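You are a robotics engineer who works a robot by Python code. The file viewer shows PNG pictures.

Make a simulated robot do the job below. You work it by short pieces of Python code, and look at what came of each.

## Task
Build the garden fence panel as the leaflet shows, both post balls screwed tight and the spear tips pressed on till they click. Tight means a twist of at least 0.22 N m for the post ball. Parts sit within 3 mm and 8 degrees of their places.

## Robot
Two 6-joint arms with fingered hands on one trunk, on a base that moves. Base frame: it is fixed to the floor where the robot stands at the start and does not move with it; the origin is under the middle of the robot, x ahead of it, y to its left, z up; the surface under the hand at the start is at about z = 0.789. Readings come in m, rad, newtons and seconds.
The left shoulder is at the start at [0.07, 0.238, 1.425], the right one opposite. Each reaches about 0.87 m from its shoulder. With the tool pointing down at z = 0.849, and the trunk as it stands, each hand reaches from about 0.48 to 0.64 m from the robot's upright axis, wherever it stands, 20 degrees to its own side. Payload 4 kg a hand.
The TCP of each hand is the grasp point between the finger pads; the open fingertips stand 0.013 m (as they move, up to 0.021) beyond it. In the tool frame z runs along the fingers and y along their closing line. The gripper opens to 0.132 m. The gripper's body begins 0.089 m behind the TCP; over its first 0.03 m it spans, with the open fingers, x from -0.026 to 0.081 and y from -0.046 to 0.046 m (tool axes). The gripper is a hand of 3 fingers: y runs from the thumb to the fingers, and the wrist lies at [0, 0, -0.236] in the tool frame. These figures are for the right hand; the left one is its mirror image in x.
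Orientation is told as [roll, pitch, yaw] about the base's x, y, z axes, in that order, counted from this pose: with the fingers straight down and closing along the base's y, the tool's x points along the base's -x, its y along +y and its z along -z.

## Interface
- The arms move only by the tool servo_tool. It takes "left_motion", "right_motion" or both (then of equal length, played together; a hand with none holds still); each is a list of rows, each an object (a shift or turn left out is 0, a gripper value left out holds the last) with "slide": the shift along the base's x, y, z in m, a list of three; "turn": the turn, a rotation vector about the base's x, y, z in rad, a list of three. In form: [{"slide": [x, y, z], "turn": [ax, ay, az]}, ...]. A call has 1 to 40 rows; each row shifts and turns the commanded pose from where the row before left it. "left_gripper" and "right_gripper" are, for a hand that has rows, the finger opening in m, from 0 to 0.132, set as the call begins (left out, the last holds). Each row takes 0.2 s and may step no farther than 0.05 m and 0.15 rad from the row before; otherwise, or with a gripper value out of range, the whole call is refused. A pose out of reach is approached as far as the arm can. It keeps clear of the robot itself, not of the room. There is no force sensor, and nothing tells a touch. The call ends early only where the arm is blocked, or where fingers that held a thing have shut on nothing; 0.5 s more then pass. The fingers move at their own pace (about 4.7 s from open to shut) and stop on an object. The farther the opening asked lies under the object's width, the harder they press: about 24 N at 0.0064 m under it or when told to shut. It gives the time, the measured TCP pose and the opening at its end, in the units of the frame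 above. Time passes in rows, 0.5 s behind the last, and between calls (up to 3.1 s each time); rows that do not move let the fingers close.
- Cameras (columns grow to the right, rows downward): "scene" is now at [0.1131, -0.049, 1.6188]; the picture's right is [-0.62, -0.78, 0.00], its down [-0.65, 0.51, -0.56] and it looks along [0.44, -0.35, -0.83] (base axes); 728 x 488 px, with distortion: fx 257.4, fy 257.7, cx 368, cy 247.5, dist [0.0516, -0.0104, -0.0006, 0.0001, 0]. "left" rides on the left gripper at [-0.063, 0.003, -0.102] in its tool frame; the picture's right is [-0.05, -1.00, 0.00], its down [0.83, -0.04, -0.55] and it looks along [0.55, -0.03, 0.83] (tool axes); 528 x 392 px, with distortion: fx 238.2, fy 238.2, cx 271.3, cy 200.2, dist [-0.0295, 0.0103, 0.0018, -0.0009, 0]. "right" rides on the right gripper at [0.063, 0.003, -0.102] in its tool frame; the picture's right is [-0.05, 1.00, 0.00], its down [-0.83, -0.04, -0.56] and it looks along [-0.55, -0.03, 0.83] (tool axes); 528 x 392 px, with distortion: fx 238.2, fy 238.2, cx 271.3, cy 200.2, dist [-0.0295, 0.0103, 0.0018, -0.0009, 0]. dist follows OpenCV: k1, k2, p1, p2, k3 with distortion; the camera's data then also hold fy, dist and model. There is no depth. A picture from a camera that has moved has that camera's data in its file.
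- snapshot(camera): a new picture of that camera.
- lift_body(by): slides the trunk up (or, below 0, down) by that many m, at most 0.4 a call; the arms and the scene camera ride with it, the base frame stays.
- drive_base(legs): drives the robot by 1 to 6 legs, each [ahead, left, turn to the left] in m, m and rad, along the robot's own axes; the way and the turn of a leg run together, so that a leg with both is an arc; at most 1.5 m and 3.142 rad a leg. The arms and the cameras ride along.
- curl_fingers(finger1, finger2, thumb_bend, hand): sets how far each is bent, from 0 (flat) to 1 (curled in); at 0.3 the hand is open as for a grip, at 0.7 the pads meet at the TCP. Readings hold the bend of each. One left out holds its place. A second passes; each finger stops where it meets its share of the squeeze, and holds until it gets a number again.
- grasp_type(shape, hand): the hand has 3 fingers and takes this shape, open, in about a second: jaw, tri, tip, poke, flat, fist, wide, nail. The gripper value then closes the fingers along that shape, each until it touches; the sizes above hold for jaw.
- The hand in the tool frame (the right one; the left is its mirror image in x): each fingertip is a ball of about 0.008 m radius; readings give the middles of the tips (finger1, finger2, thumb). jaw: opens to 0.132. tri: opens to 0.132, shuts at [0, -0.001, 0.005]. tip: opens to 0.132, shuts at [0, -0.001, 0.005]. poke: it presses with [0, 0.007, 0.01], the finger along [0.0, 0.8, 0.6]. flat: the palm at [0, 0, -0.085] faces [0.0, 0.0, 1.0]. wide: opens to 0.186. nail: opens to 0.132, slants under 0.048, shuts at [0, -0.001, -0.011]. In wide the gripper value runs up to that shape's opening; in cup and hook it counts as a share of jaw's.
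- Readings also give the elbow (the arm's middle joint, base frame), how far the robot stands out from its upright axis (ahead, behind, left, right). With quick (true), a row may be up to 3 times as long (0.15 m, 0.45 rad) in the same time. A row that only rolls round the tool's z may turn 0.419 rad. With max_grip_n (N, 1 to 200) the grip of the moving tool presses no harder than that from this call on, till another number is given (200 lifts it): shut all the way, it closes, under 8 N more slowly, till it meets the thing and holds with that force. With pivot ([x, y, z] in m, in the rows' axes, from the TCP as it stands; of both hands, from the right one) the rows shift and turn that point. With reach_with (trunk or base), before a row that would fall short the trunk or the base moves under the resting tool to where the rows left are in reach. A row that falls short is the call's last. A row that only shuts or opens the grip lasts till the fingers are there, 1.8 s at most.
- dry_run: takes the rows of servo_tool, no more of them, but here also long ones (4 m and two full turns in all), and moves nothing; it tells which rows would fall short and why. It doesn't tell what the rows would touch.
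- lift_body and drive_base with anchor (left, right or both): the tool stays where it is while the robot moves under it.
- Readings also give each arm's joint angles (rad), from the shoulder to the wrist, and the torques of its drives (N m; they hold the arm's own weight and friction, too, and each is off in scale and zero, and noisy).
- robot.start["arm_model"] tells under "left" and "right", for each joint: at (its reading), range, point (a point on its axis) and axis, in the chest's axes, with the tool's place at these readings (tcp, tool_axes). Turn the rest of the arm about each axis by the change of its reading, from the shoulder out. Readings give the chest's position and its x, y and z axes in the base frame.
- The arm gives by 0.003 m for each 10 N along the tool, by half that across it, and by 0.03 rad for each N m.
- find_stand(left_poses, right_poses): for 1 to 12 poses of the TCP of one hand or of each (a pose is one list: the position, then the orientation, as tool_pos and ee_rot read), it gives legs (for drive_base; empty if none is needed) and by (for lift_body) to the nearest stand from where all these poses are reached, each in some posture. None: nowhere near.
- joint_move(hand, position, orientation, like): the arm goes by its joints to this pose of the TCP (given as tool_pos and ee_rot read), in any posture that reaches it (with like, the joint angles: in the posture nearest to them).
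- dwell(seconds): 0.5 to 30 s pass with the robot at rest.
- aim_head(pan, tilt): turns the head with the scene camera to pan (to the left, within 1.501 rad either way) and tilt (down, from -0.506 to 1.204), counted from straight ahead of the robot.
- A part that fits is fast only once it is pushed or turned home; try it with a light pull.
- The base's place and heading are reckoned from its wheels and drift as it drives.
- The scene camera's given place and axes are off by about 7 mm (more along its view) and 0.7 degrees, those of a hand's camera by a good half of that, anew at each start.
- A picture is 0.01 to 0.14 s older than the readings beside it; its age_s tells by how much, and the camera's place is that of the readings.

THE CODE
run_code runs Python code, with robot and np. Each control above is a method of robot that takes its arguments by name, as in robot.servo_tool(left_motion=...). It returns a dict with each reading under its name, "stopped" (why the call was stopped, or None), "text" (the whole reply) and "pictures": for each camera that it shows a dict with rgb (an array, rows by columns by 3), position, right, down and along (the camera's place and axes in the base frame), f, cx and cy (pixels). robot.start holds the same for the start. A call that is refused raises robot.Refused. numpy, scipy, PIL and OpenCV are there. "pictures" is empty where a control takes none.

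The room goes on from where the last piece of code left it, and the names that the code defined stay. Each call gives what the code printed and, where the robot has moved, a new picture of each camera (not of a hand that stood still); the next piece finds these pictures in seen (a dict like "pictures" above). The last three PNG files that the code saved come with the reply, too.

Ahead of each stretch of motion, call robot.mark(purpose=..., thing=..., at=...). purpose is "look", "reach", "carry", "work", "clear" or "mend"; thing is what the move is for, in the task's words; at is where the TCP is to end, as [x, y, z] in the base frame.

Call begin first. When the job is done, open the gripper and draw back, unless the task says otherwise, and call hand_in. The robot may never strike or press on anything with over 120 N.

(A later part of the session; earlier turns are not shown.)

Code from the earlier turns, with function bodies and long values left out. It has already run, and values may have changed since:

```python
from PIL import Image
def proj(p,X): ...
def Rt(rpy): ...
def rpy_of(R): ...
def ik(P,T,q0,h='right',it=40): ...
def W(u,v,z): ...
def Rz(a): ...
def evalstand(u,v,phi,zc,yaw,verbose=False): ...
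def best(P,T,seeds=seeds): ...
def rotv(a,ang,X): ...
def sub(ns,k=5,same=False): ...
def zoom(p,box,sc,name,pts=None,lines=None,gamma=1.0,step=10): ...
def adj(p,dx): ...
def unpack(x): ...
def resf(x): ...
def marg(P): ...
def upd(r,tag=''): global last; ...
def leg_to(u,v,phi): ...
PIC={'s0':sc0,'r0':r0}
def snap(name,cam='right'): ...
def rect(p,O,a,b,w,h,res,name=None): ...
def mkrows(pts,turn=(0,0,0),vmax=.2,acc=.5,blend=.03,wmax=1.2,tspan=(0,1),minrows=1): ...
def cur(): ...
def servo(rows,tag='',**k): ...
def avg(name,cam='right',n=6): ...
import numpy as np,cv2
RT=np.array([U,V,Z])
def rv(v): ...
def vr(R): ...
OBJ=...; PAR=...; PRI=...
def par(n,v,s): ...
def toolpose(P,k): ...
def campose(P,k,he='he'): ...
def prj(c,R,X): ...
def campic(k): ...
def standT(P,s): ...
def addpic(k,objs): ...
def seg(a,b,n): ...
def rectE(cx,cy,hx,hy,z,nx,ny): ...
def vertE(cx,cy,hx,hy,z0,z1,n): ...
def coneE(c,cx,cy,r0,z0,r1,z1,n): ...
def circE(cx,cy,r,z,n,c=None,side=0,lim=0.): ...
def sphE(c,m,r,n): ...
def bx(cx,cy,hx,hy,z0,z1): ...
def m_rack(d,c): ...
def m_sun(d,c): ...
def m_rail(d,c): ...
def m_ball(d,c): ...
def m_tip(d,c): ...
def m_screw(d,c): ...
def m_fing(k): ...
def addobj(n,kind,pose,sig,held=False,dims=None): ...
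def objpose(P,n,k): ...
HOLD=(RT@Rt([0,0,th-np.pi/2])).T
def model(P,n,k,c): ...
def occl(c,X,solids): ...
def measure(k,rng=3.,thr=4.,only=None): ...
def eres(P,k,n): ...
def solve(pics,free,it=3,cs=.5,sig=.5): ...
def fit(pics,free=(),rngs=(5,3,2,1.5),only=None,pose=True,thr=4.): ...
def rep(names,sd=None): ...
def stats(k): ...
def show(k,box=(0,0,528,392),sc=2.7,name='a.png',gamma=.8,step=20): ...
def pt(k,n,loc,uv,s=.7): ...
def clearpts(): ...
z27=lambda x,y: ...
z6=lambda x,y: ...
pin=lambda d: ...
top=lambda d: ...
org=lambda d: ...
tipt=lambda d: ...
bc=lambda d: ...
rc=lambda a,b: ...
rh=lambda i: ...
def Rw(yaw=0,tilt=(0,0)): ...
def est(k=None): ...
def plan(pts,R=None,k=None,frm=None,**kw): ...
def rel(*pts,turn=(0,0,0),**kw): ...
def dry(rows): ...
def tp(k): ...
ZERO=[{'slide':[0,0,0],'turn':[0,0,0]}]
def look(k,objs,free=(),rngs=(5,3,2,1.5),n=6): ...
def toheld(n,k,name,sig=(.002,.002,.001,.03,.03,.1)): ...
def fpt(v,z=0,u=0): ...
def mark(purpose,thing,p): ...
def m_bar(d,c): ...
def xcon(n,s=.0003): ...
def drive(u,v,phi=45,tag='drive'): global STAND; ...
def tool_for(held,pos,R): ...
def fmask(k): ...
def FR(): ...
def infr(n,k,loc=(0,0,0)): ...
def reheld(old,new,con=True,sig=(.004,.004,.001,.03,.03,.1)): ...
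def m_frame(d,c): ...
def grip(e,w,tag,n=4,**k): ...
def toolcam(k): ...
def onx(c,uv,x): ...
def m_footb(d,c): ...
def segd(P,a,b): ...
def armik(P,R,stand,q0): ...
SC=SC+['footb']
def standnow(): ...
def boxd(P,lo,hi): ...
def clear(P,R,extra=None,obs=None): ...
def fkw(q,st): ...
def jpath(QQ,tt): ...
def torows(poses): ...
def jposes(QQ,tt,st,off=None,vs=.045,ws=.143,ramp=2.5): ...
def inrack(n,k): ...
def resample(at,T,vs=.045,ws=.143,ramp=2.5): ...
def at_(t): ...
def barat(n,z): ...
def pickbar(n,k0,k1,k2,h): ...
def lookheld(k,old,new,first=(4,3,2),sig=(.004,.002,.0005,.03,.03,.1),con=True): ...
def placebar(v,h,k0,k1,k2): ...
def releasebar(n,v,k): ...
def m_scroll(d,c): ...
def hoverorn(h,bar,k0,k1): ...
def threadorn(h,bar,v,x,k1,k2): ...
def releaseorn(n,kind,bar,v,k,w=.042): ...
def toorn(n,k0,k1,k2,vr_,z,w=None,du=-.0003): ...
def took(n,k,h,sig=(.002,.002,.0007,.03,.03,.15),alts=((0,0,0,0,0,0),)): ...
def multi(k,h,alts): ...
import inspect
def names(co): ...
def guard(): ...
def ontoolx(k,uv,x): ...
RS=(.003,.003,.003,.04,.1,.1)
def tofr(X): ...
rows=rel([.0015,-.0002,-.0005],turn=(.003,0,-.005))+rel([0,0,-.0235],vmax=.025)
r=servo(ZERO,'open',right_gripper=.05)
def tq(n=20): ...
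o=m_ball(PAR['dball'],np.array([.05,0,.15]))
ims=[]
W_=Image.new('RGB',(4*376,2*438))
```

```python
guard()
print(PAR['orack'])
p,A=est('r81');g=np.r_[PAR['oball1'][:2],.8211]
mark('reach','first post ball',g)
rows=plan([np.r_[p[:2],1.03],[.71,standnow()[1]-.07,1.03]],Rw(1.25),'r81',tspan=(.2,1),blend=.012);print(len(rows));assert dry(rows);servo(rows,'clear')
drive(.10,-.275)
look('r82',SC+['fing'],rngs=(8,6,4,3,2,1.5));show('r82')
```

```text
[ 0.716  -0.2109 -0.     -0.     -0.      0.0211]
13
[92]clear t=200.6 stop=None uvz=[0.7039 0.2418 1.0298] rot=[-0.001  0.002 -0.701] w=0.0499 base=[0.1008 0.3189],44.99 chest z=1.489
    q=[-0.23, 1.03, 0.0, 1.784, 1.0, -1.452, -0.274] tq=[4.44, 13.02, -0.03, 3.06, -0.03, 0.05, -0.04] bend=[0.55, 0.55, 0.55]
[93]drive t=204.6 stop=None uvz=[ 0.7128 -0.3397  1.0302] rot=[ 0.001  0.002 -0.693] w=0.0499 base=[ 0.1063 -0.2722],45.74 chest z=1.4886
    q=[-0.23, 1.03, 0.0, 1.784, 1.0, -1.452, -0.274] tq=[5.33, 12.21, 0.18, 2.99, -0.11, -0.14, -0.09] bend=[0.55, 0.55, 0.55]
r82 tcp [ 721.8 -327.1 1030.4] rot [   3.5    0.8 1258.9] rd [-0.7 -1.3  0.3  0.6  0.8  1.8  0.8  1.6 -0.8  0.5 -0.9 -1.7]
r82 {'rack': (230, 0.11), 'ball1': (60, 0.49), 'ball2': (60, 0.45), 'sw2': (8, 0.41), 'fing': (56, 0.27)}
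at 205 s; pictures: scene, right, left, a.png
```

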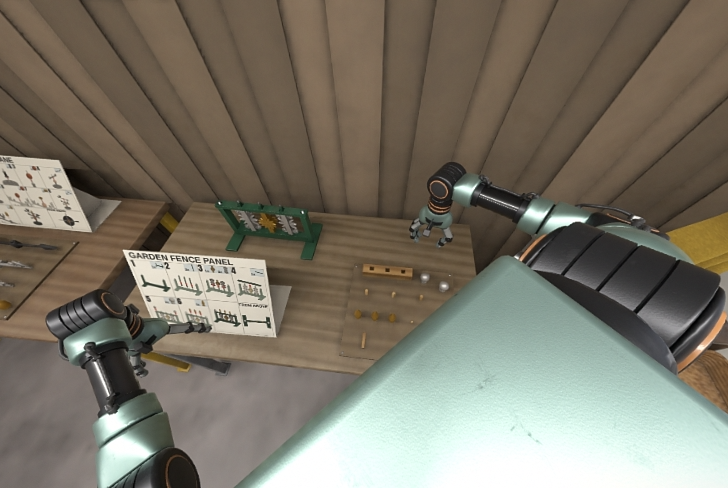

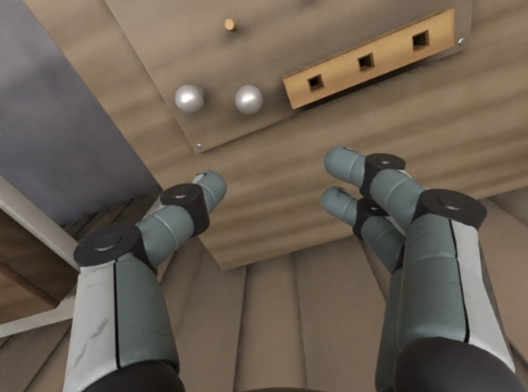

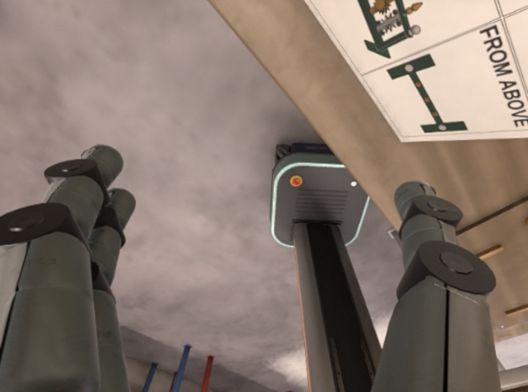

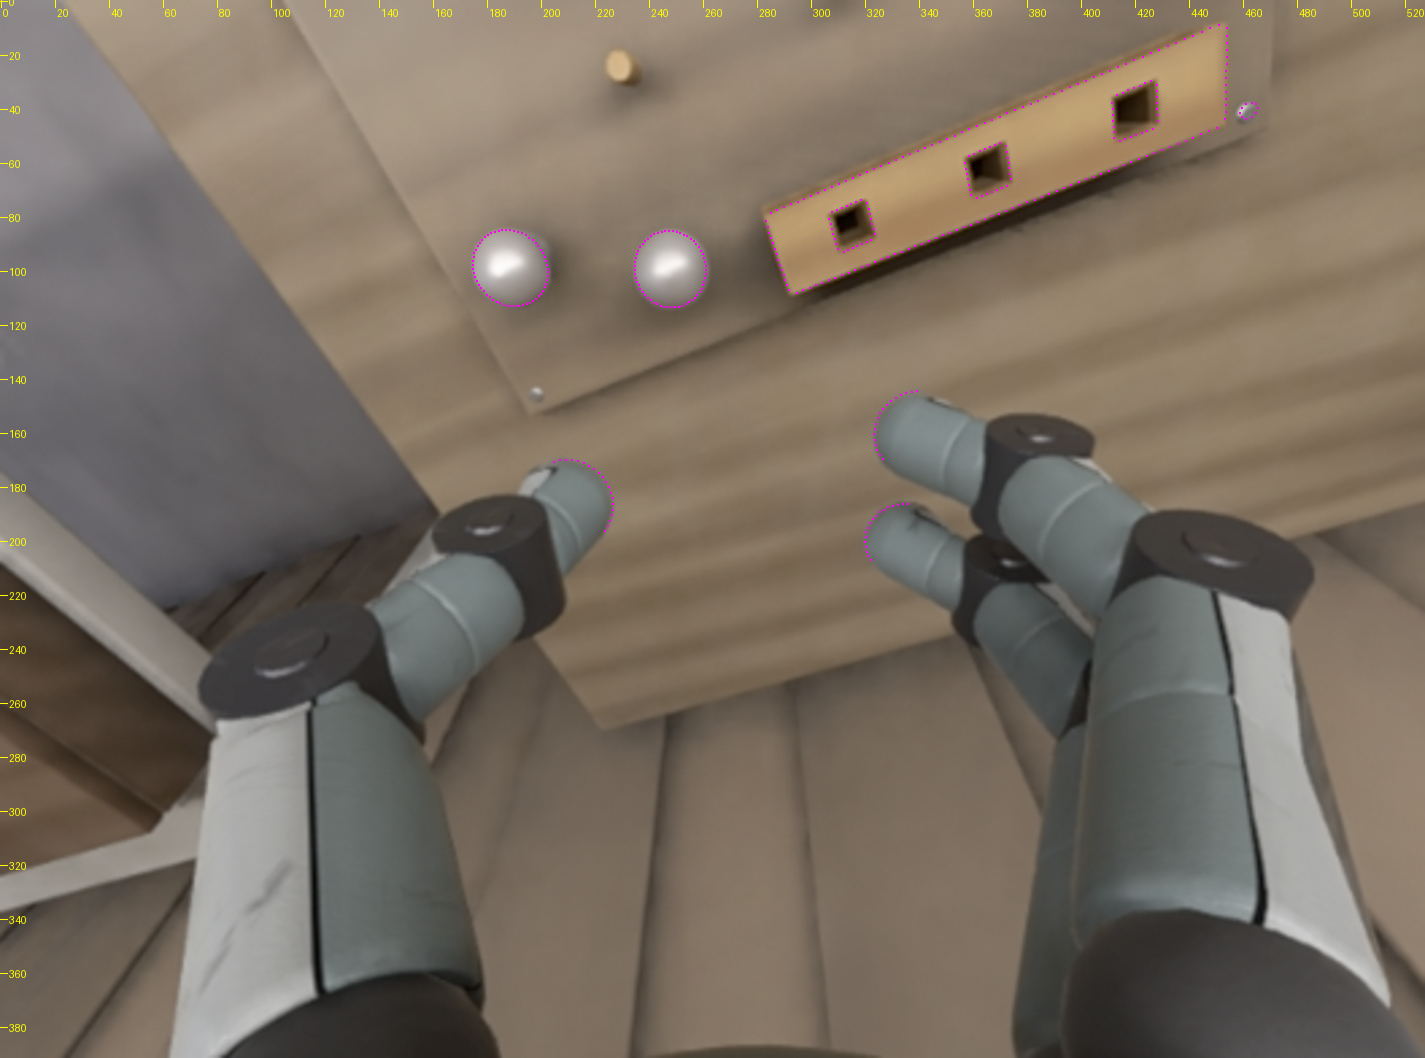

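```python
guard()
def m_ballc(d,c):
    E,S=m_ball(d[:2],c);E=list(E);rc_,hc=d[2],d[3];a0=np.arctan2(c[1],c[0]);an=a0+np.linspace(-1.35,1.35,36)
    E.append(np.c_[rc_*np.cos(an),rc_*np.sin(an),0*an,-np.sin(an),np.cos(an),0*an,0*an+.01])
    return E,[('s',[0,0,d[1]],d[0])]
PAR['dballc']=np.array([.0166,.0269,.012,.01]);PRI['dballc']=(PAR['dballc'].copy(),np.array([.001,.001,.002,.002]))
rows=plan([np.r_[g[:2],.90],g+[0,0,.001]],Rw(2.95),'r82',vmax=.15,blend=.04,tspan=(0,.8));print(len(rows));assert dry(rows);servo(rows,'down ball1')
for n in('ball1','ball2'): OBJ[n]=('ballc','dballc')+tuple(OBJ[n][2:])
print(OBJ['ball1'],OBJ['tip1'],PRI['oball1'])
look('r83',SC+['fing'],rngs=(4,3,2,1.5))
sd=fit(['r82','r83','r65'],['oball1','oball2','dballc'],rngs=(3,2,1.5));rep(['oball1','oball2','dballc'],sd);tp('r83');stats('r83')
e=est('r83')[0]-g;print(e*1000);show('r83');show('r83',(190,110,370,250),6,'b.png')
```

```text
16
[94]down ball1 t=208.2 stop=None uvz=[ 0.6972 -0.3662  0.8235] rot=[ 0.003 -0.005  0.998] w=0.0499 base=[ 0.1063 -0.2723],45.74 chest z=1.4883
    q=[-0.084, 0.557, 0.0, 1.155, 0.623, -1.134, -2.386] tq=[3.82, 10.44, 0.44, 4.05, 0.03, 0.05, -0.09] bend=[0.55, 0.55, 0.55]
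('ballc', 'dballc', False) ('tip', 'dtip', False) (array([ 0.705, -0.355,  0.   ,  0.   ,  0.   ,  0.   ]), array([0.01, 0.01, 0.  , 0.  , 0.  , 0.  ]))
r83 tcp [ 706.9 -352.8  823.4] rot [   0.3   -7.4 2950.5] rd [ 0.1 -1.1 -0.2 -0.5 -2.1  0.4 -0.1  1.3 -1.4  1.   0.8 -0.3]
r83 {'rack': (216, 0.19), 'ball1': (57, 0.3), 'ball2': (10, 1.03), 'tip1': (8, 0.85), 'tip2': (17, 0.11), 'tip3': (14, 0.21), 'fing': (55, 0.23)}
oball1 [ 708.  -353.6    0.    -0.     0.    -0. ] +- [0.1 0.1 0.  0.  0.  0. ]
oball2 [ 681.5 -423.4   -0.    -0.     0.    -0. ] +- [0.1 0.1 0.  0.  0.  0. ]
dballc [17.3 26.9 12.8 10. ] +- [0.  0.2 0.1 2. ]
r83 tcp [ 706.6 -352.7  823.3] rot [  -0.5   -7.2 2948.5] rd [-0.1 -0.6 -0.3 -0.6 -2.5  0.8 -0.2  1.8 -1.4  0.8  0.4  0.1]
r83 {'rack': (216, 0.16), 'ball1': (74, 0.29), 'ball2': (23, 0.23), 'tip1': (9, 0.43), 'tip2': (18, 0.18), 'tip3': (14, 0.05), 'fing': (55, 0.23)}
[-0.9993  1.7639  2.2182]
at 208 s; pictures: scene, right, a.png, b.png
```

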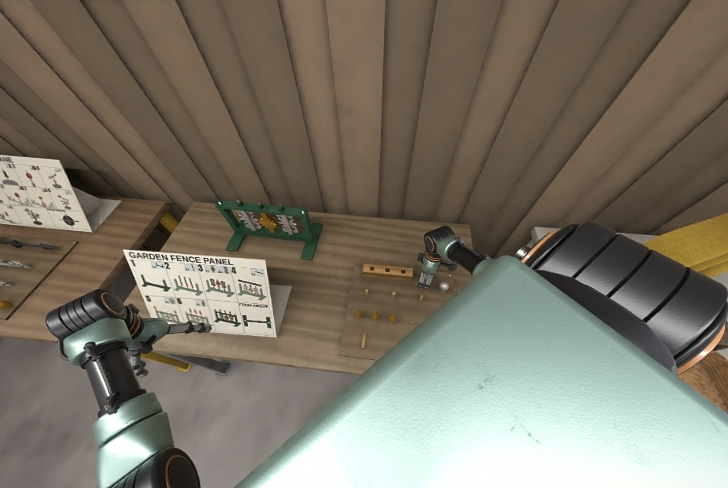

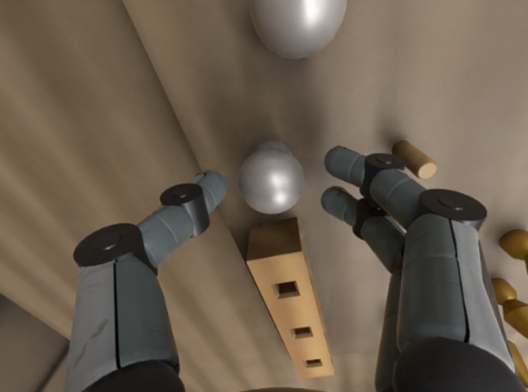

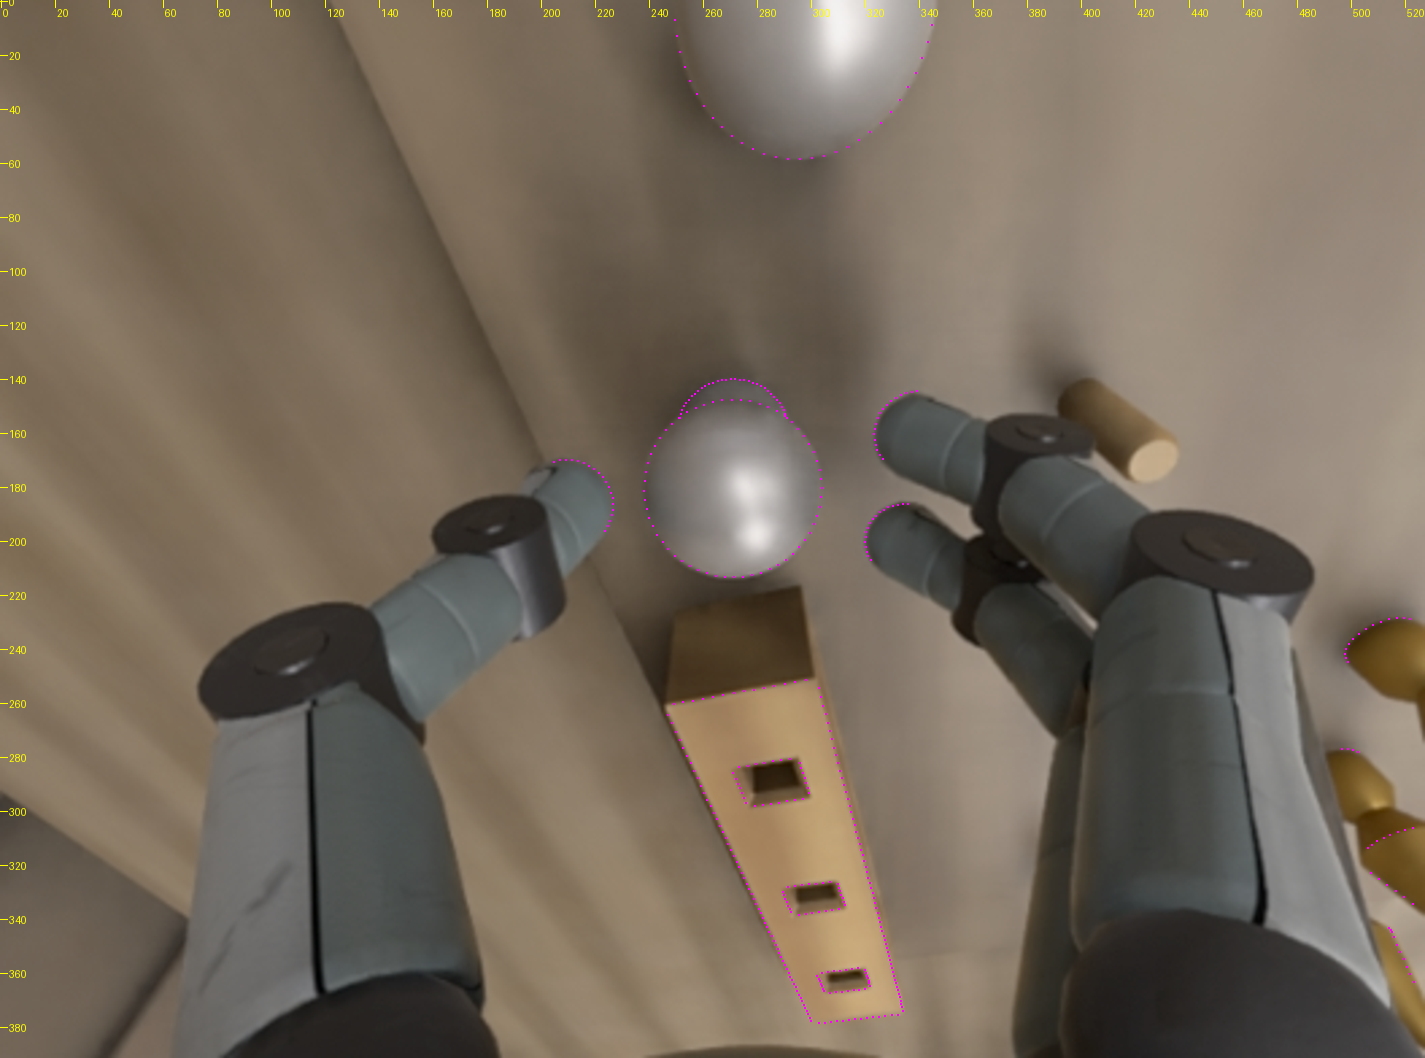

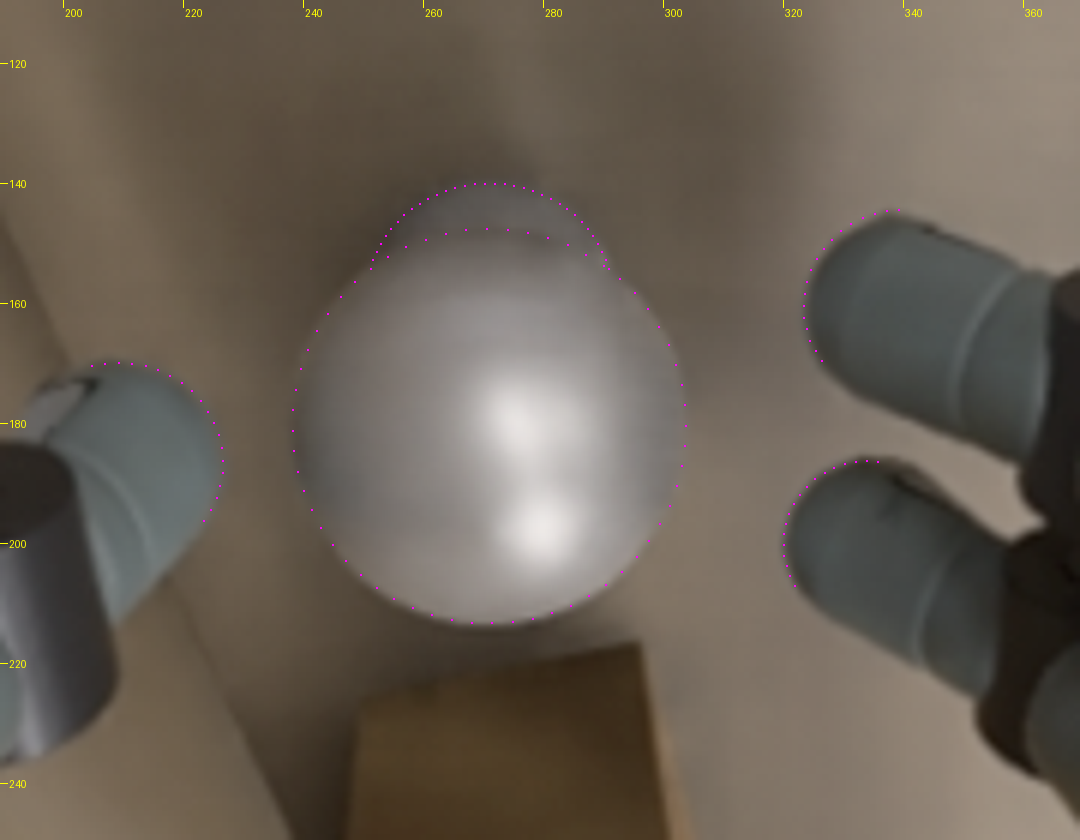

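```python
guard()
p,A=est('r83');g=objpose(PAR,'ball1',None)[0]+[0,0,.0269]-A@[0,.001,.0044];e=p-g;print(e)
r=grip(e*.9,0.0,'grip ball1',n=5,max_grip_n=24)
def ballin(h): x=PAR['o'+h];c=x[:3]+rv(x[3:])@[0,0,PAR['dballc'][1]];print(h,'centre in tool',np.round(HOLD@c*1000,1),'axis',np.round(HOLD@rv(x[3:])[:,2],3));return HOLD@c
BS=(.003,.003,.003,.1,.1,1e-5)
took('ball1','r84','b1',sig=BS);ballin('b1');show('r84',(190,110,370,250),6,'b.png')
```

```text
[-0.0023  0.0012  0.0022]
[95]grip ball1 t=209.9 stop=None uvz=[ 0.699  -0.3683  0.8211] rot=[ 0.003 -0.005  0.997] w=0.0258 base=[ 0.1063 -0.2723],45.74 chest z=1.4883
    q=[-0.077, 0.553, 0.0, 1.138, 0.623, -1.127, -2.395] tq=[5.41, 9.7, 0.32, 4.25, -0.03, 0.01, -0.07] bend=[0.62, 0.62, 0.63]
[[0.0116, 0.0214, 0.005], [-0.0125, 0.0228, 0.0046], [0.0003, -0.0197, 0.0042]]
ob1 [   -0.     -0.1   -30.8    -0.2     7.7 -2948.1] +- 
[44.]
r84 tcp [ 707.9 -353.9  820.7] rot [   0.2   -7.7 2948.1] rd [-0.3 -0.3 -0.7 -0.3 -2.1  0.8  0.4  0.3 -0.5 -0.8 -0.2 -0.8]
ob1 [    2.5     0.3   -30.2   -17.1    15.2 -2948.1] +- [ 0.2  0.2  0.5 10.4 17.4  0. ]
r84 {'rack': (220, 0.19), 'ball2': (23, 0.23), 'tip1': (12, 0.36), 'tip2': (23, 0.16), 'tip3': (13, 0.02), 'b1': (59, 0.17)}
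b1 centre in tool [0.1 2.8 3.3] axis [-0.009  0.012 -1.   ]
at 210 s; pictures: scene, right, b.png
```

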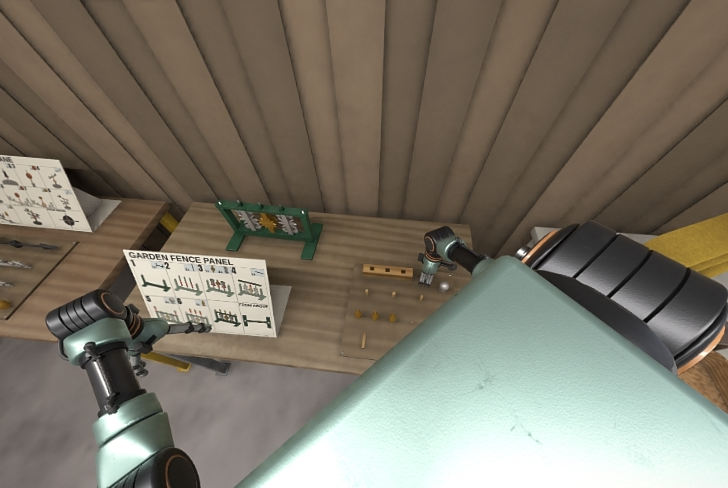

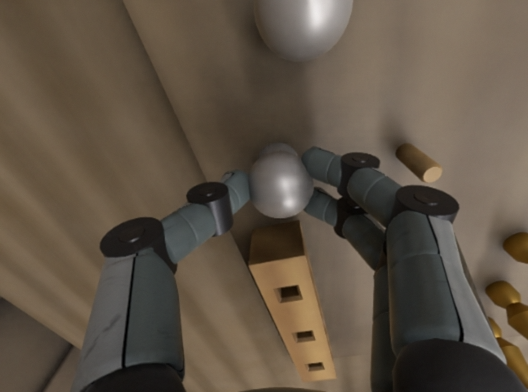

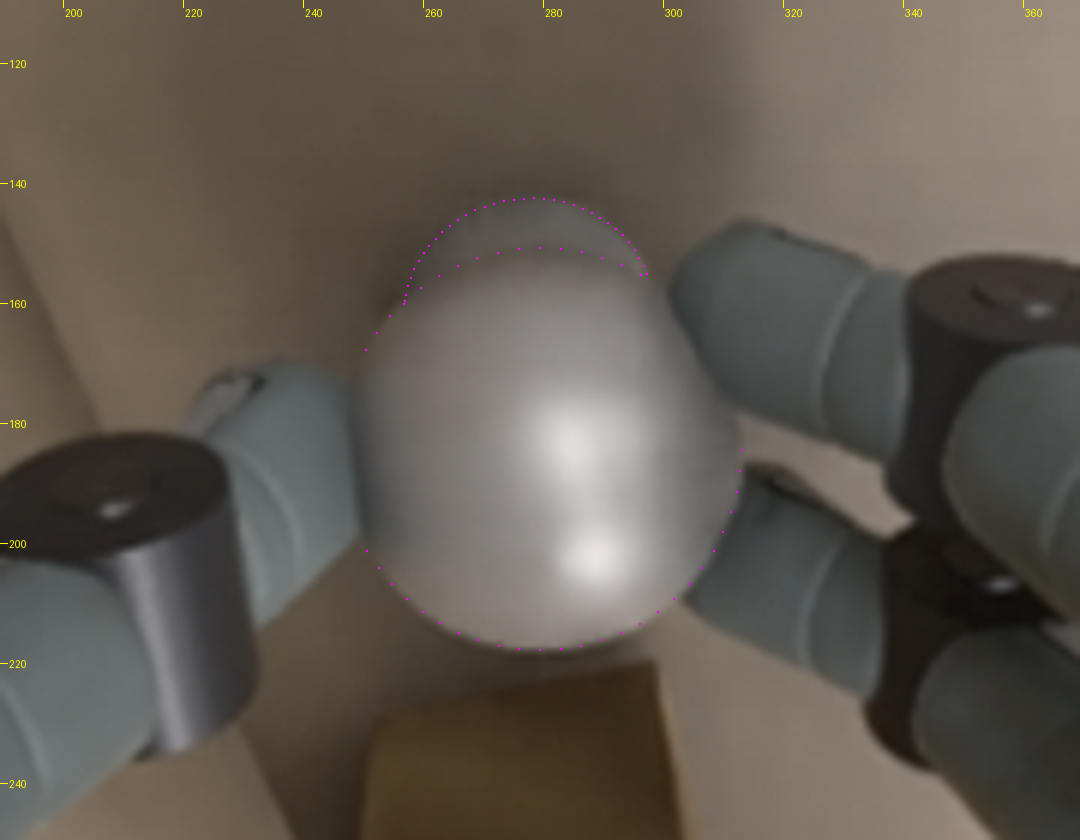

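```python
guard()
def unyaw(h):
    x=PAR['o'+h];z=rv(x[3:])[:,2];x[3:]=np.r_[-z[1],z[0],0];PRI['o'+h]=(x.copy(),PRI['o'+h][1])
unyaw('b1');ballin('b1')
mark('carry','first post ball',fpt(-.16,.216))
p,A=est('r84')
print(armik(fpt(-.16,.215),Rw(3.25),(.10,.16,45,1.489),[.3,.7,0,1.1,.6,-1.5,-2.7])[:3])
rows=plan([p+[0,0,.12],[.76,standnow()[1]-.035,1.045]],Rw(3.2),'r84',tspan=(.3,1),blend=.05);assert dry(rows);r=servo(rows,'lift');print(r['right_fingertips'])
drive(.10,.145)
lookheld('r85','b1','b1a',first=(8,6,4,3,2),sig=BS,con=False);ballin('b1a');show('r85')
```

```text
b1 centre in tool [0.1 2.8 3.3] axis [-0.009  0.012 -1.   ]
(array([ 0.4417,  0.6478,  0.    ,  1.0113,  0.5773, -1.5528, -2.7908]), np.float64(7.455368533577189e-05), np.float64(0.18023195489448915))
[96]lift t=212.1 stop=None uvz=[ 0.7538 -0.3076  1.0454] rot=[0.001 0.004 1.257] w=0.0261 base=[ 0.1063 -0.2723],45.74 chest z=1.4892
    q=[0.038, 0.85, 0.0, 1.63, 0.848, -1.649, -2.36] tq=[7.55, 11.75, 0.39, 4.09, -0.16, -0.08, -0.05] bend=[0.62, 0.62, 0.63]
[[0.0116, 0.0214, 0.005], [-0.0125, 0.0219, 0.0043], [0.0003, -0.0197, 0.0042]]
[97]drive t=215.3 stop=None uvz=[0.7375 0.1264 1.0452] rot=[0.001 0.005 1.26 ] w=0.0253 base=[0.0896 0.1538],46.08 chest z=1.4893
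    q=[0.037, 0.848, 0.0, 1.63, 0.848, -1.649, -2.358] tq=[6.47, 12.75, 0.51, 4.63, 0.0, 0.01, -0.04] bend=[0.62, 0.62, 0.63]
r85 tcp [ 745.8  140.2 1044. ] rot [   -1.7    -5.8 -3072.6] rd [ 0.1 -0.2 -2.1  1.1  0.3 -0.6 -0.2  0.2 -1.3  1.4  0.8  0.6]
r85 {'frame': (333, 0.25), 'fb1': (8, 0.51), 'footb': (22, 0.07), 'fb2': (21, 0.68), 'fb3': (25, 0.61), 'fs1': (37, 0.5), 'fs2': (62, 0.08), 'fsun': (5, 0.71), 'frl': (219, 0.27), 'b1a': (66, 0.08)}
ob1a [  2.1   0.8 -30.1  19.8  22.2  -0. ] +- [0.1 0.1 0.4 7.6 5.2 0. ]
b1a centre in tool [0.3 2.7 3.3] axis [-0.02   0.022 -1.   ]
at 215 s; pictures: scene, right, left, a.png
```

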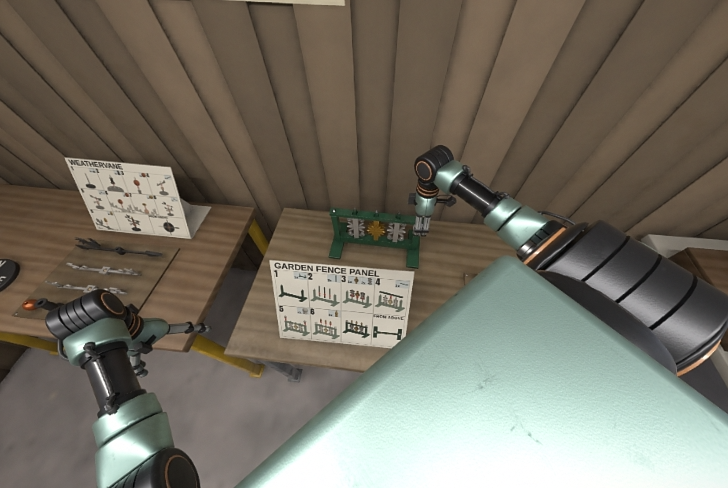

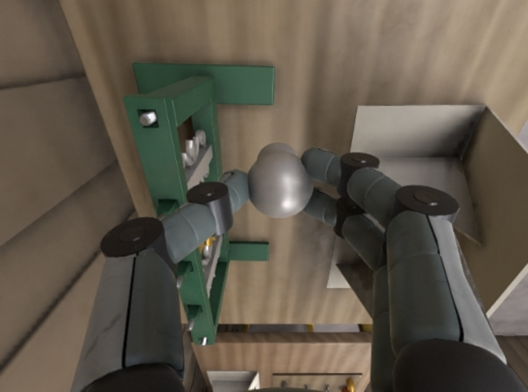

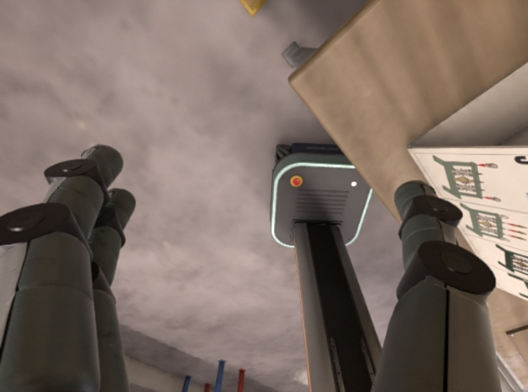

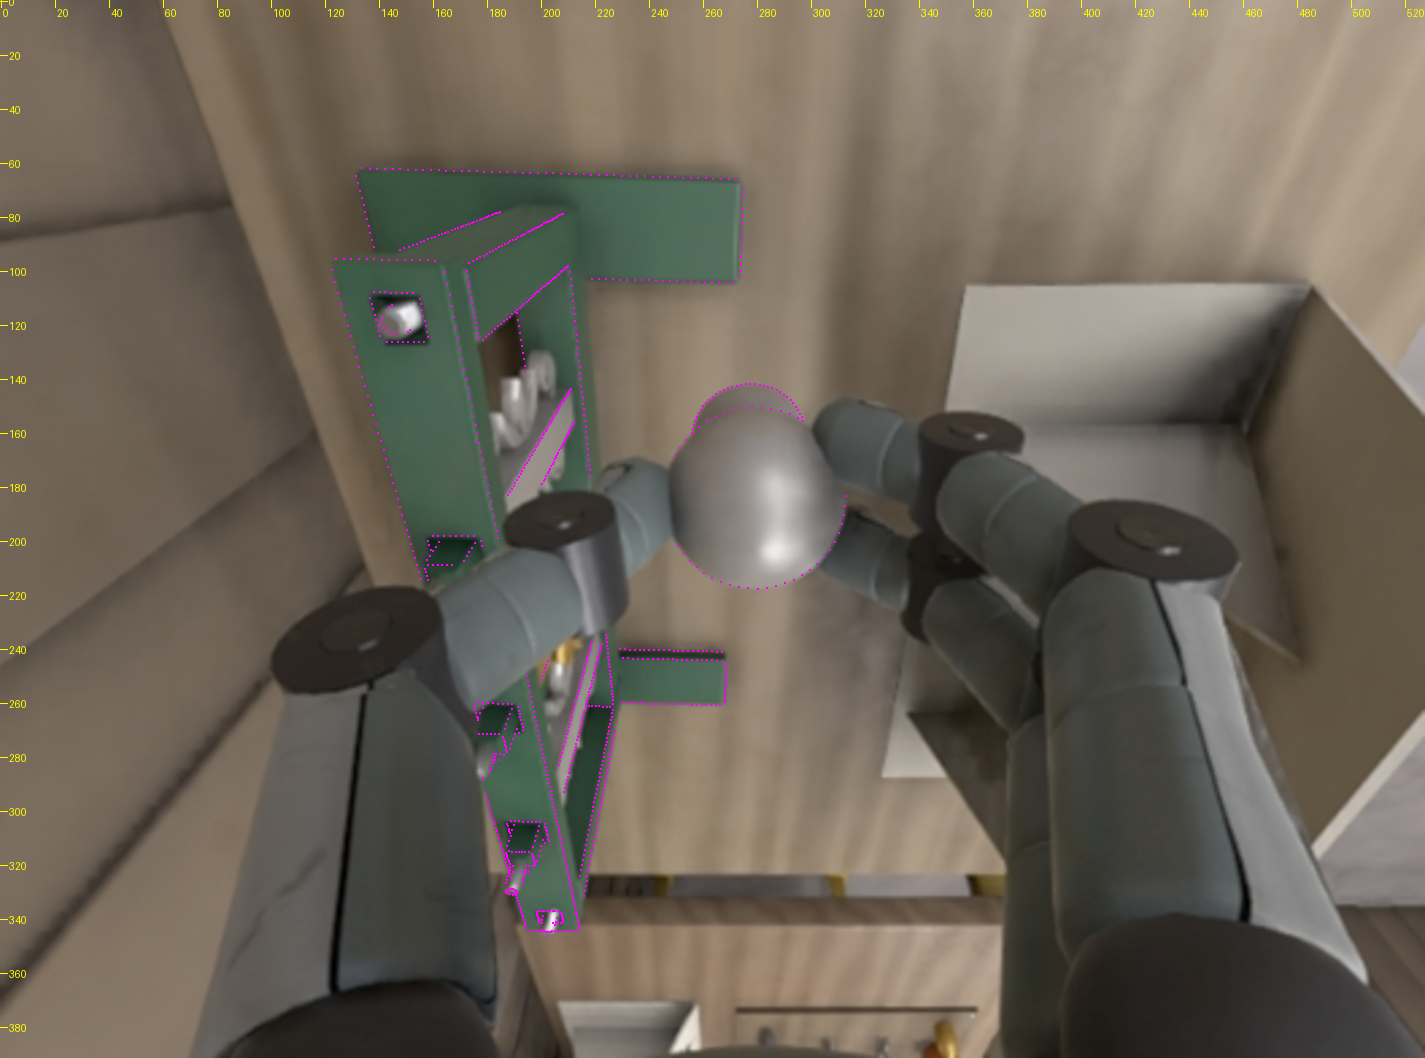

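```python
guard()
cp=campic('r85');pts=[proj(cp,fpt(-.16,z_)) for z_ in(.1795,.186,.189,.192)];an=np.linspace(0,2*np.pi,30)
circ=lambda k,v_,z_,r_: proj(campic(k),np.array([fpt(v_+r_*np.sin(a),z_,r_*np.cos(a)) for a in an]))
zoom(PIC['r85'],(125,95,175,140),18,'a.png',pts=pts,lines=[circ('r85',-.16,.189,.004)],step=5)
zoom(PIC['r81'],(260,330,300,370),18,'b.png',pts=[proj(campic('r81'),fpt(-.16,z_)) for z_ in(.1795,.186,.189,.192)],lines=[circ('r81',-.16,.189,.004)],step=5)
```

```text
at 215 s; pictures: a.png, b.png
```

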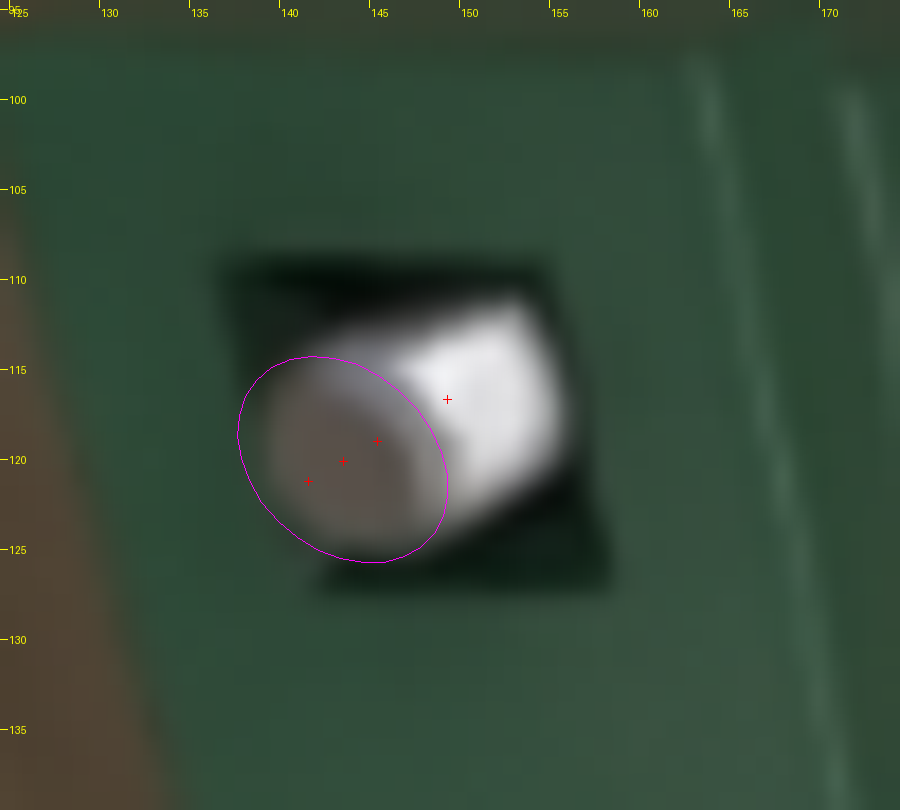

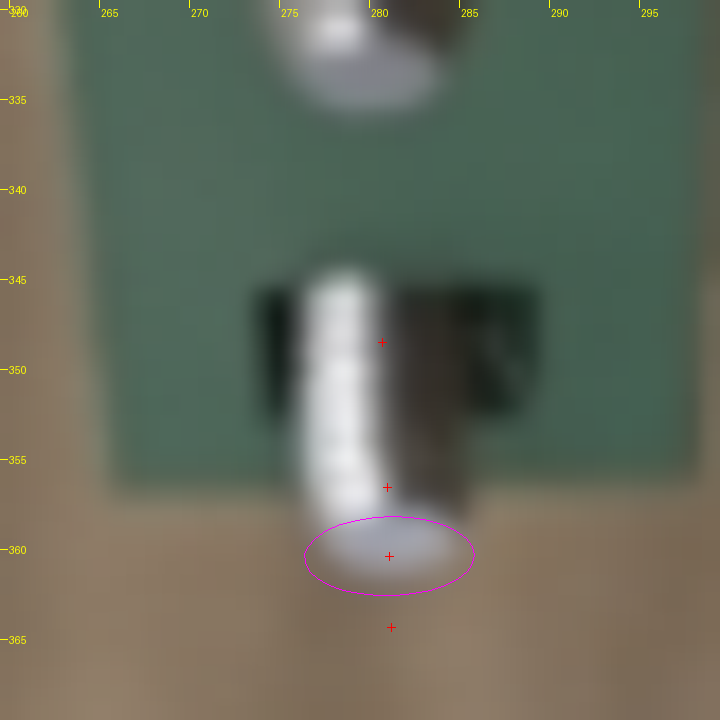

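```python
guard()
PAR['dframe'][10]=.1875
def toolat(h,pos,R): return np.array(pos)-R@HOLD@PAR['o'+h][:3]
R=Rw(3.27);p=toolat('b1a',fpt(-.16,.1925),R)
rows=plan([p+[0,0,.02],p],R,'r85',vmax=.1,blend=.015,tspan=(0,.7));assert dry(rows);r=servo(rows,'hover ball1');print(r['right_fingertips'])
FS=['frame','footb','frl','fb1','fb2','fb3']
def lookball(k,old,new,first=(4,3,2),extra=[]):
    reheld(old,new,False,BS);avg(k);addpic(k,SC+[new]);fit([k],rngs=first,only=SC);sd=fit([k],['o'+new]+extra,rngs=(3,2,1.5,1.2));tp(k);stats(k);c=ballin(new);x,a=infr(new,k);infr(new,k,(0,0,.0269));return x,c
for n in('fs1','fs2','fsun'): SC.remove(n)
x,c=lookball('r86','b1a','b1b');show('r86')
```

```text
[98]hover ball1 t=217.0 stop=None uvz=[0.8311 0.1092 1.0137] rot=[ 0.004 -0.001  1.318] w=0.0253 base=[0.0896 0.1538],46.08 chest z=1.4888
    q=[0.365, 0.73, 0.0, 1.093, 0.674, -1.566, -2.773] tq=[9.95, 12.86, 0.05, 5.1, -0.13, 0.04, -0.04] bend=[0.62, 0.62, 0.63]
[[0.0116, 0.0214, 0.005], [-0.0125, 0.0219, 0.0043], [0.0003, -0.0197, 0.0042]]
r86 tcp [ 838.9  122.8 1013.3] rot [   -5.2     3.  -3012.7] rd [ 0.2 -0.2 -0.7  1.2 -0.5 -0.1 -0.2  0.3  1.2 -0.6  0.7  0.1]
r86 {'frame': (227, 0.17), 'fb1': (45, 0.3), 'footb': (28, 0.07), 'fb2': (47, 0.3), 'fb3': (41, 0.27), 'frl': (263, 0.26), 'b1b': (71, 0.08)}
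b1b centre in tool [0.6 2.5 2.8] axis [-0.019  0.014 -1.   ]
b1b r86 in frame mm [  -0.9 -163.5  193.8] rot [   18.4   -24.2 -3008.4]
b1b r86 in frame mm [  -1.3 -163.1  220.7] rot [   18.4   -24.2 -3008.4]
at 217 s; pictures: scene, right, a.png
```

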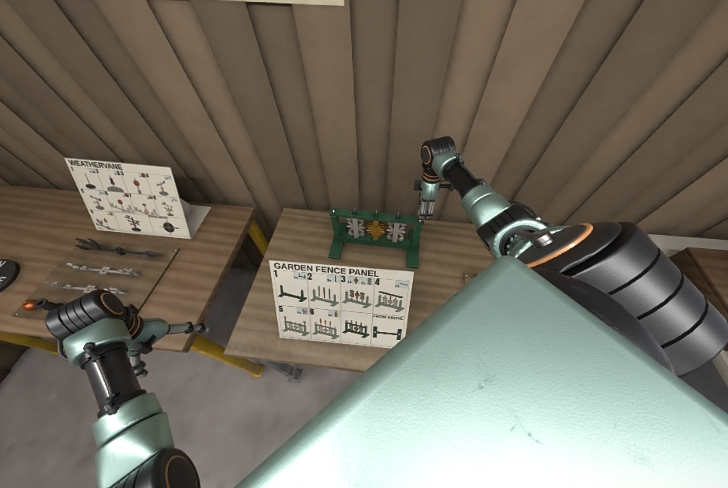

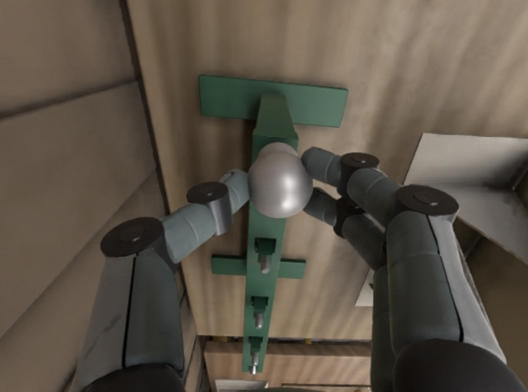

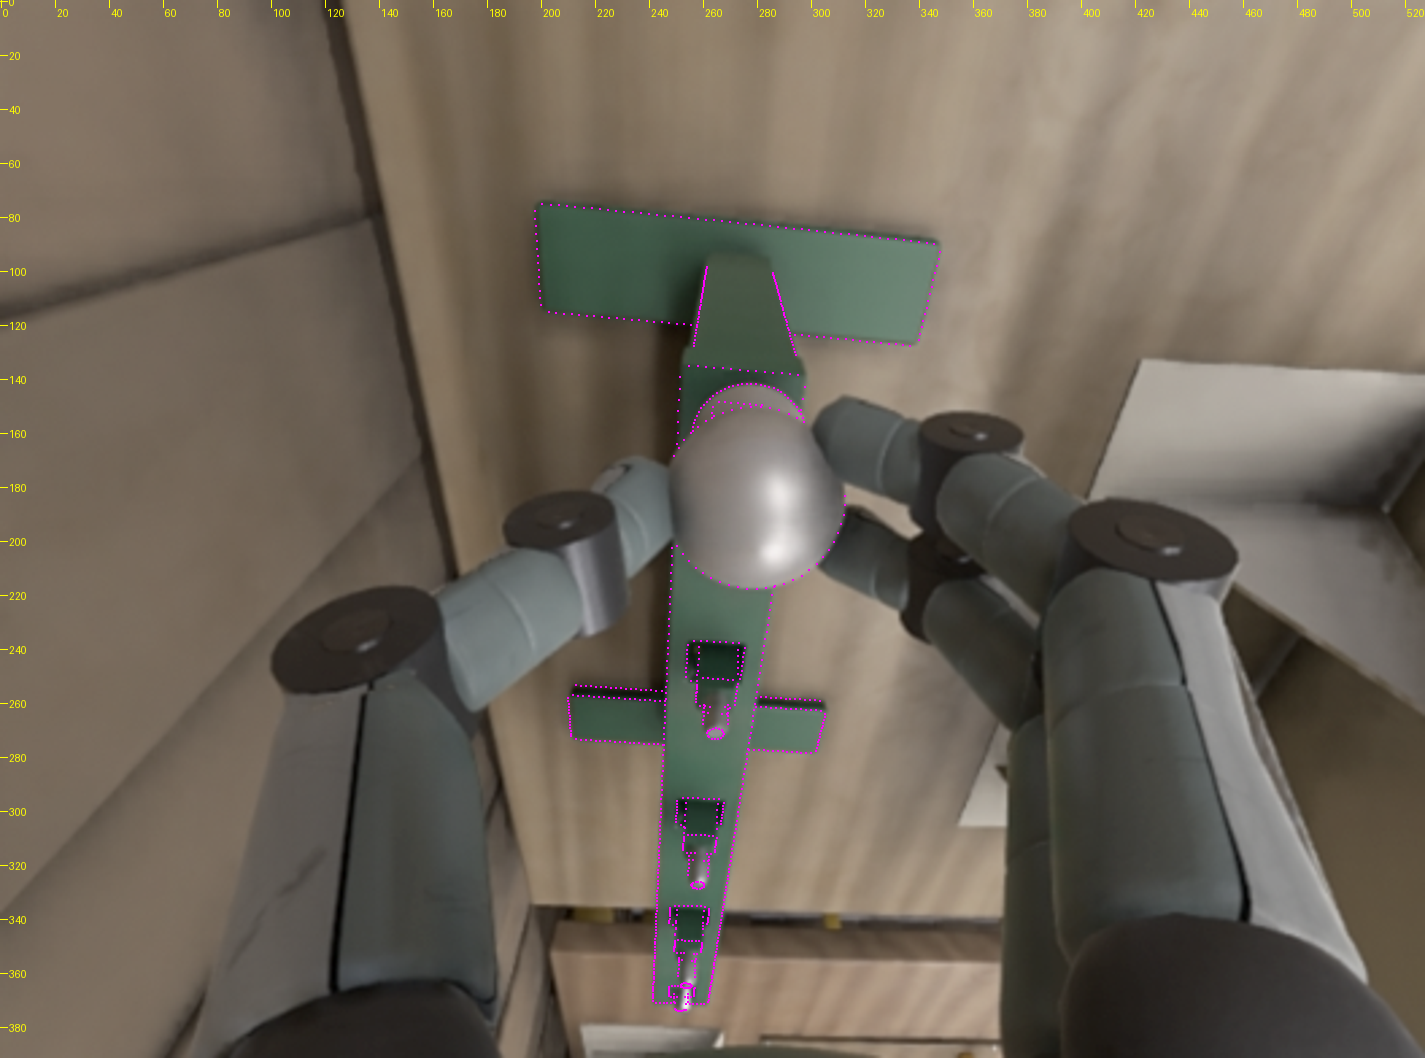

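```python
guard()
rows=rel([.0009,.0027,-.002],[.0009,.0027,-.008],vmax=.015,blend=.001);assert dry(rows);r=servo(rows,'ball on stud');print(r['right_fingertips'])
x,c=lookball('r87','b1b','b1c');show('r87',(190,110,370,250),6,'b.png')
```

```text
[99]ball on stud t=218.2 stop=None uvz=[0.8325 0.1127 1.0066] rot=[0.004 0.    1.316] w=0.0251 base=[0.0895 0.1537],46.08 chest z=1.4885
    q=[0.384, 0.709, 0.0, 1.059, 0.648, -1.552, -2.784] tq=[11.1, 8.79, 0.31, 5.44, 0.41, 0.28, -0.09] bend=[0.63, 0.63, 0.63]
[[0.0116, 0.0214, 0.005], [-0.0116, 0.0199, 0.0051], [0.0003, -0.0197, 0.0042]]
r87 tcp [ 840.2  125.5 1007.1] rot [   -4.8     1.8 -3013.7] rd [ 0.7 -0.9  0.9  1.4 -0.7  0.4 -0.9  1.1  1.2  1.5 -0.1 -0.3]
r87 {'frame': (224, 0.24), 'fb1': (50, 0.31), 'footb': (29, 0.11), 'fb2': (43, 0.16), 'fb3': (41, 0.26), 'frl': (261, 0.21), 'b1c': (70, 0.09)}
b1c centre in tool [1.1 2.2 2.7] axis [-0.008 -0.001 -1.   ]
b1c r87 in frame mm [   0.4 -161.1  187.7] rot [   -4.7   -10.3 -3009.6]
b1c r87 in frame mm [   0.4 -160.9  214.6] rot [   -4.7   -10.3 -3009.6]
at 218 s; pictures: scene, right, b.png
```

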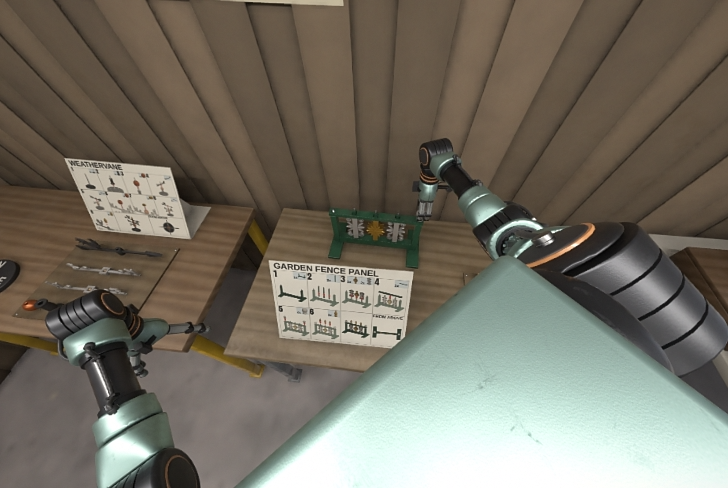

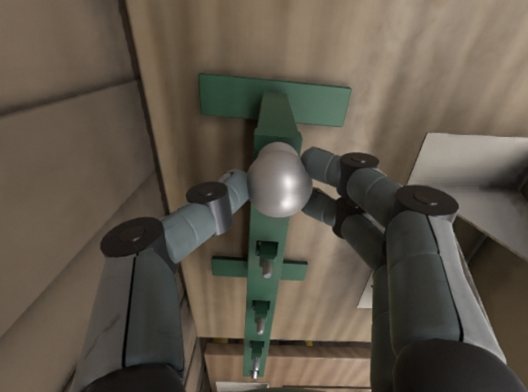

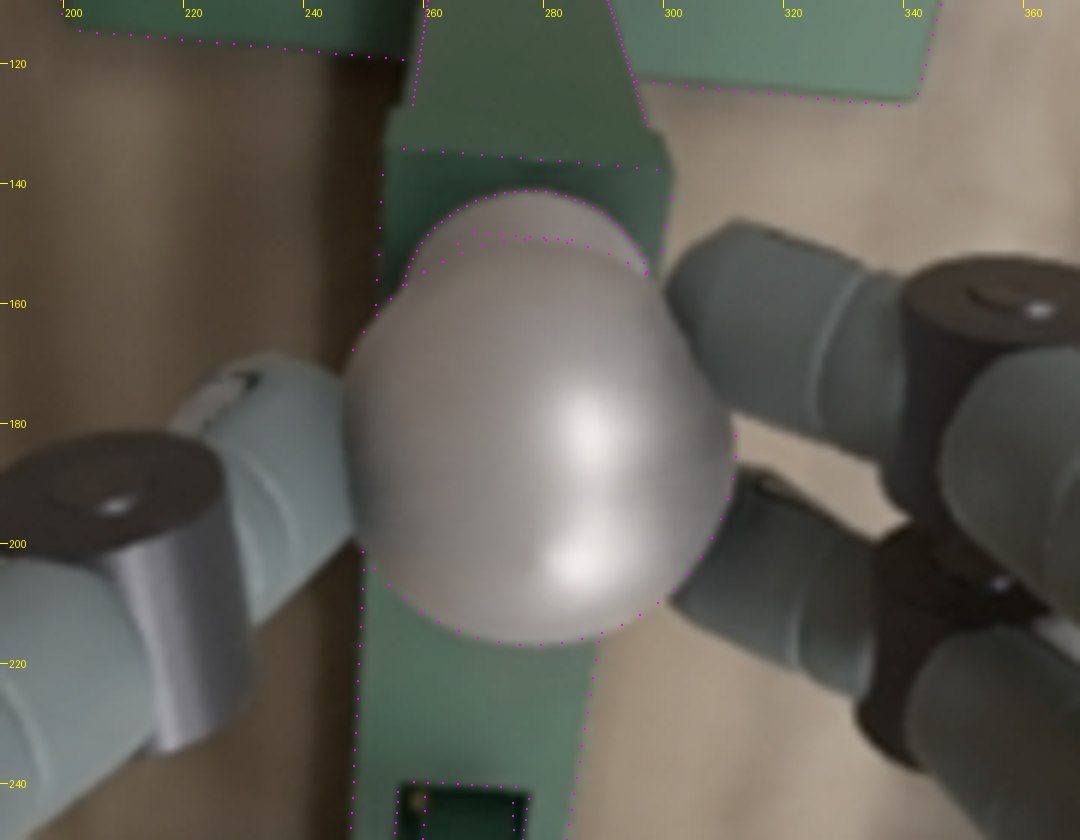

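```python
guard()
def screwrows(ang,dz,ecc,A,step=.148,corr=(0,0,0)):
    n=int(np.ceil(abs(ang)/step));o=A@np.r_[ecc,0];o[2]=0;rows=[]
    for i in range(n):
        s=-(Rz(ang*(i+1)/n)-Rz(ang*i/n))@o+[0,0,dz/n]+(np.array(corr)/min(n,2) if i<2 else 0)
        rows.append({'slide':(RT.T@s).tolist(),'turn':[0,0,ang/n]})
    return rows
rows=screwrows(-1.6,-.0003,(.0003,.0024),est('r87')[1],corr=(-.0003,0,0));assert dry(rows);r=servo(rows,'screw');print(r['right_fingertips'])
x,c=lookball('r88','b1c','b1d');show('r88')
```

```text
[100]screw t=220.7 stop=None uvz=[0.8308 0.1105 1.0073] rot=[-0.006  0.001 -0.279] w=0.0248 base=[0.0896 0.1538],46.08 chest z=1.4891
    q=[0.367, 0.716, 0.0, 1.079, 0.654, -1.553, -1.18] tq=[9.02, 9.92, 0.15, 4.9, 0.65, -0.29, -0.07] bend=[0.63, 0.63, 0.63]
[[0.0116, 0.0195, 0.005], [-0.0127, 0.0203, 0.0037], [-0.0001, -0.0213, 0.0043]]
r88 tcp [ 838.4  123.4 1005.7] rot [  -3.5    3.5 1673.8] rd [-1.  -1.5 -2.7  1.5 -0.5 -0.1  1.1  1.7 -1.5  1.4  0.6  0.3]
r88 {'frame': (276, 0.42), 'fb1': (29, 0.63), 'footb': (16, 0.28), 'fb2': (51, 0.44), 'fb3': (45, 0.23), 'frl': (120, 0.43), 'b1d': (70, 0.08)}
b1d centre in tool [0.9 1.9 2.8] axis [ 0.001 -0.003 -1.   ]
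b1d r88 in frame mm [  -0.4 -160.   186.1] rot [  -1.3    0.6 1677.9]
b1d r88 in frame mm [  -0.4 -159.9  213. ] rot [  -1.3    0.6 1677.9]
at 221 s; pictures: scene, right, a.png
```

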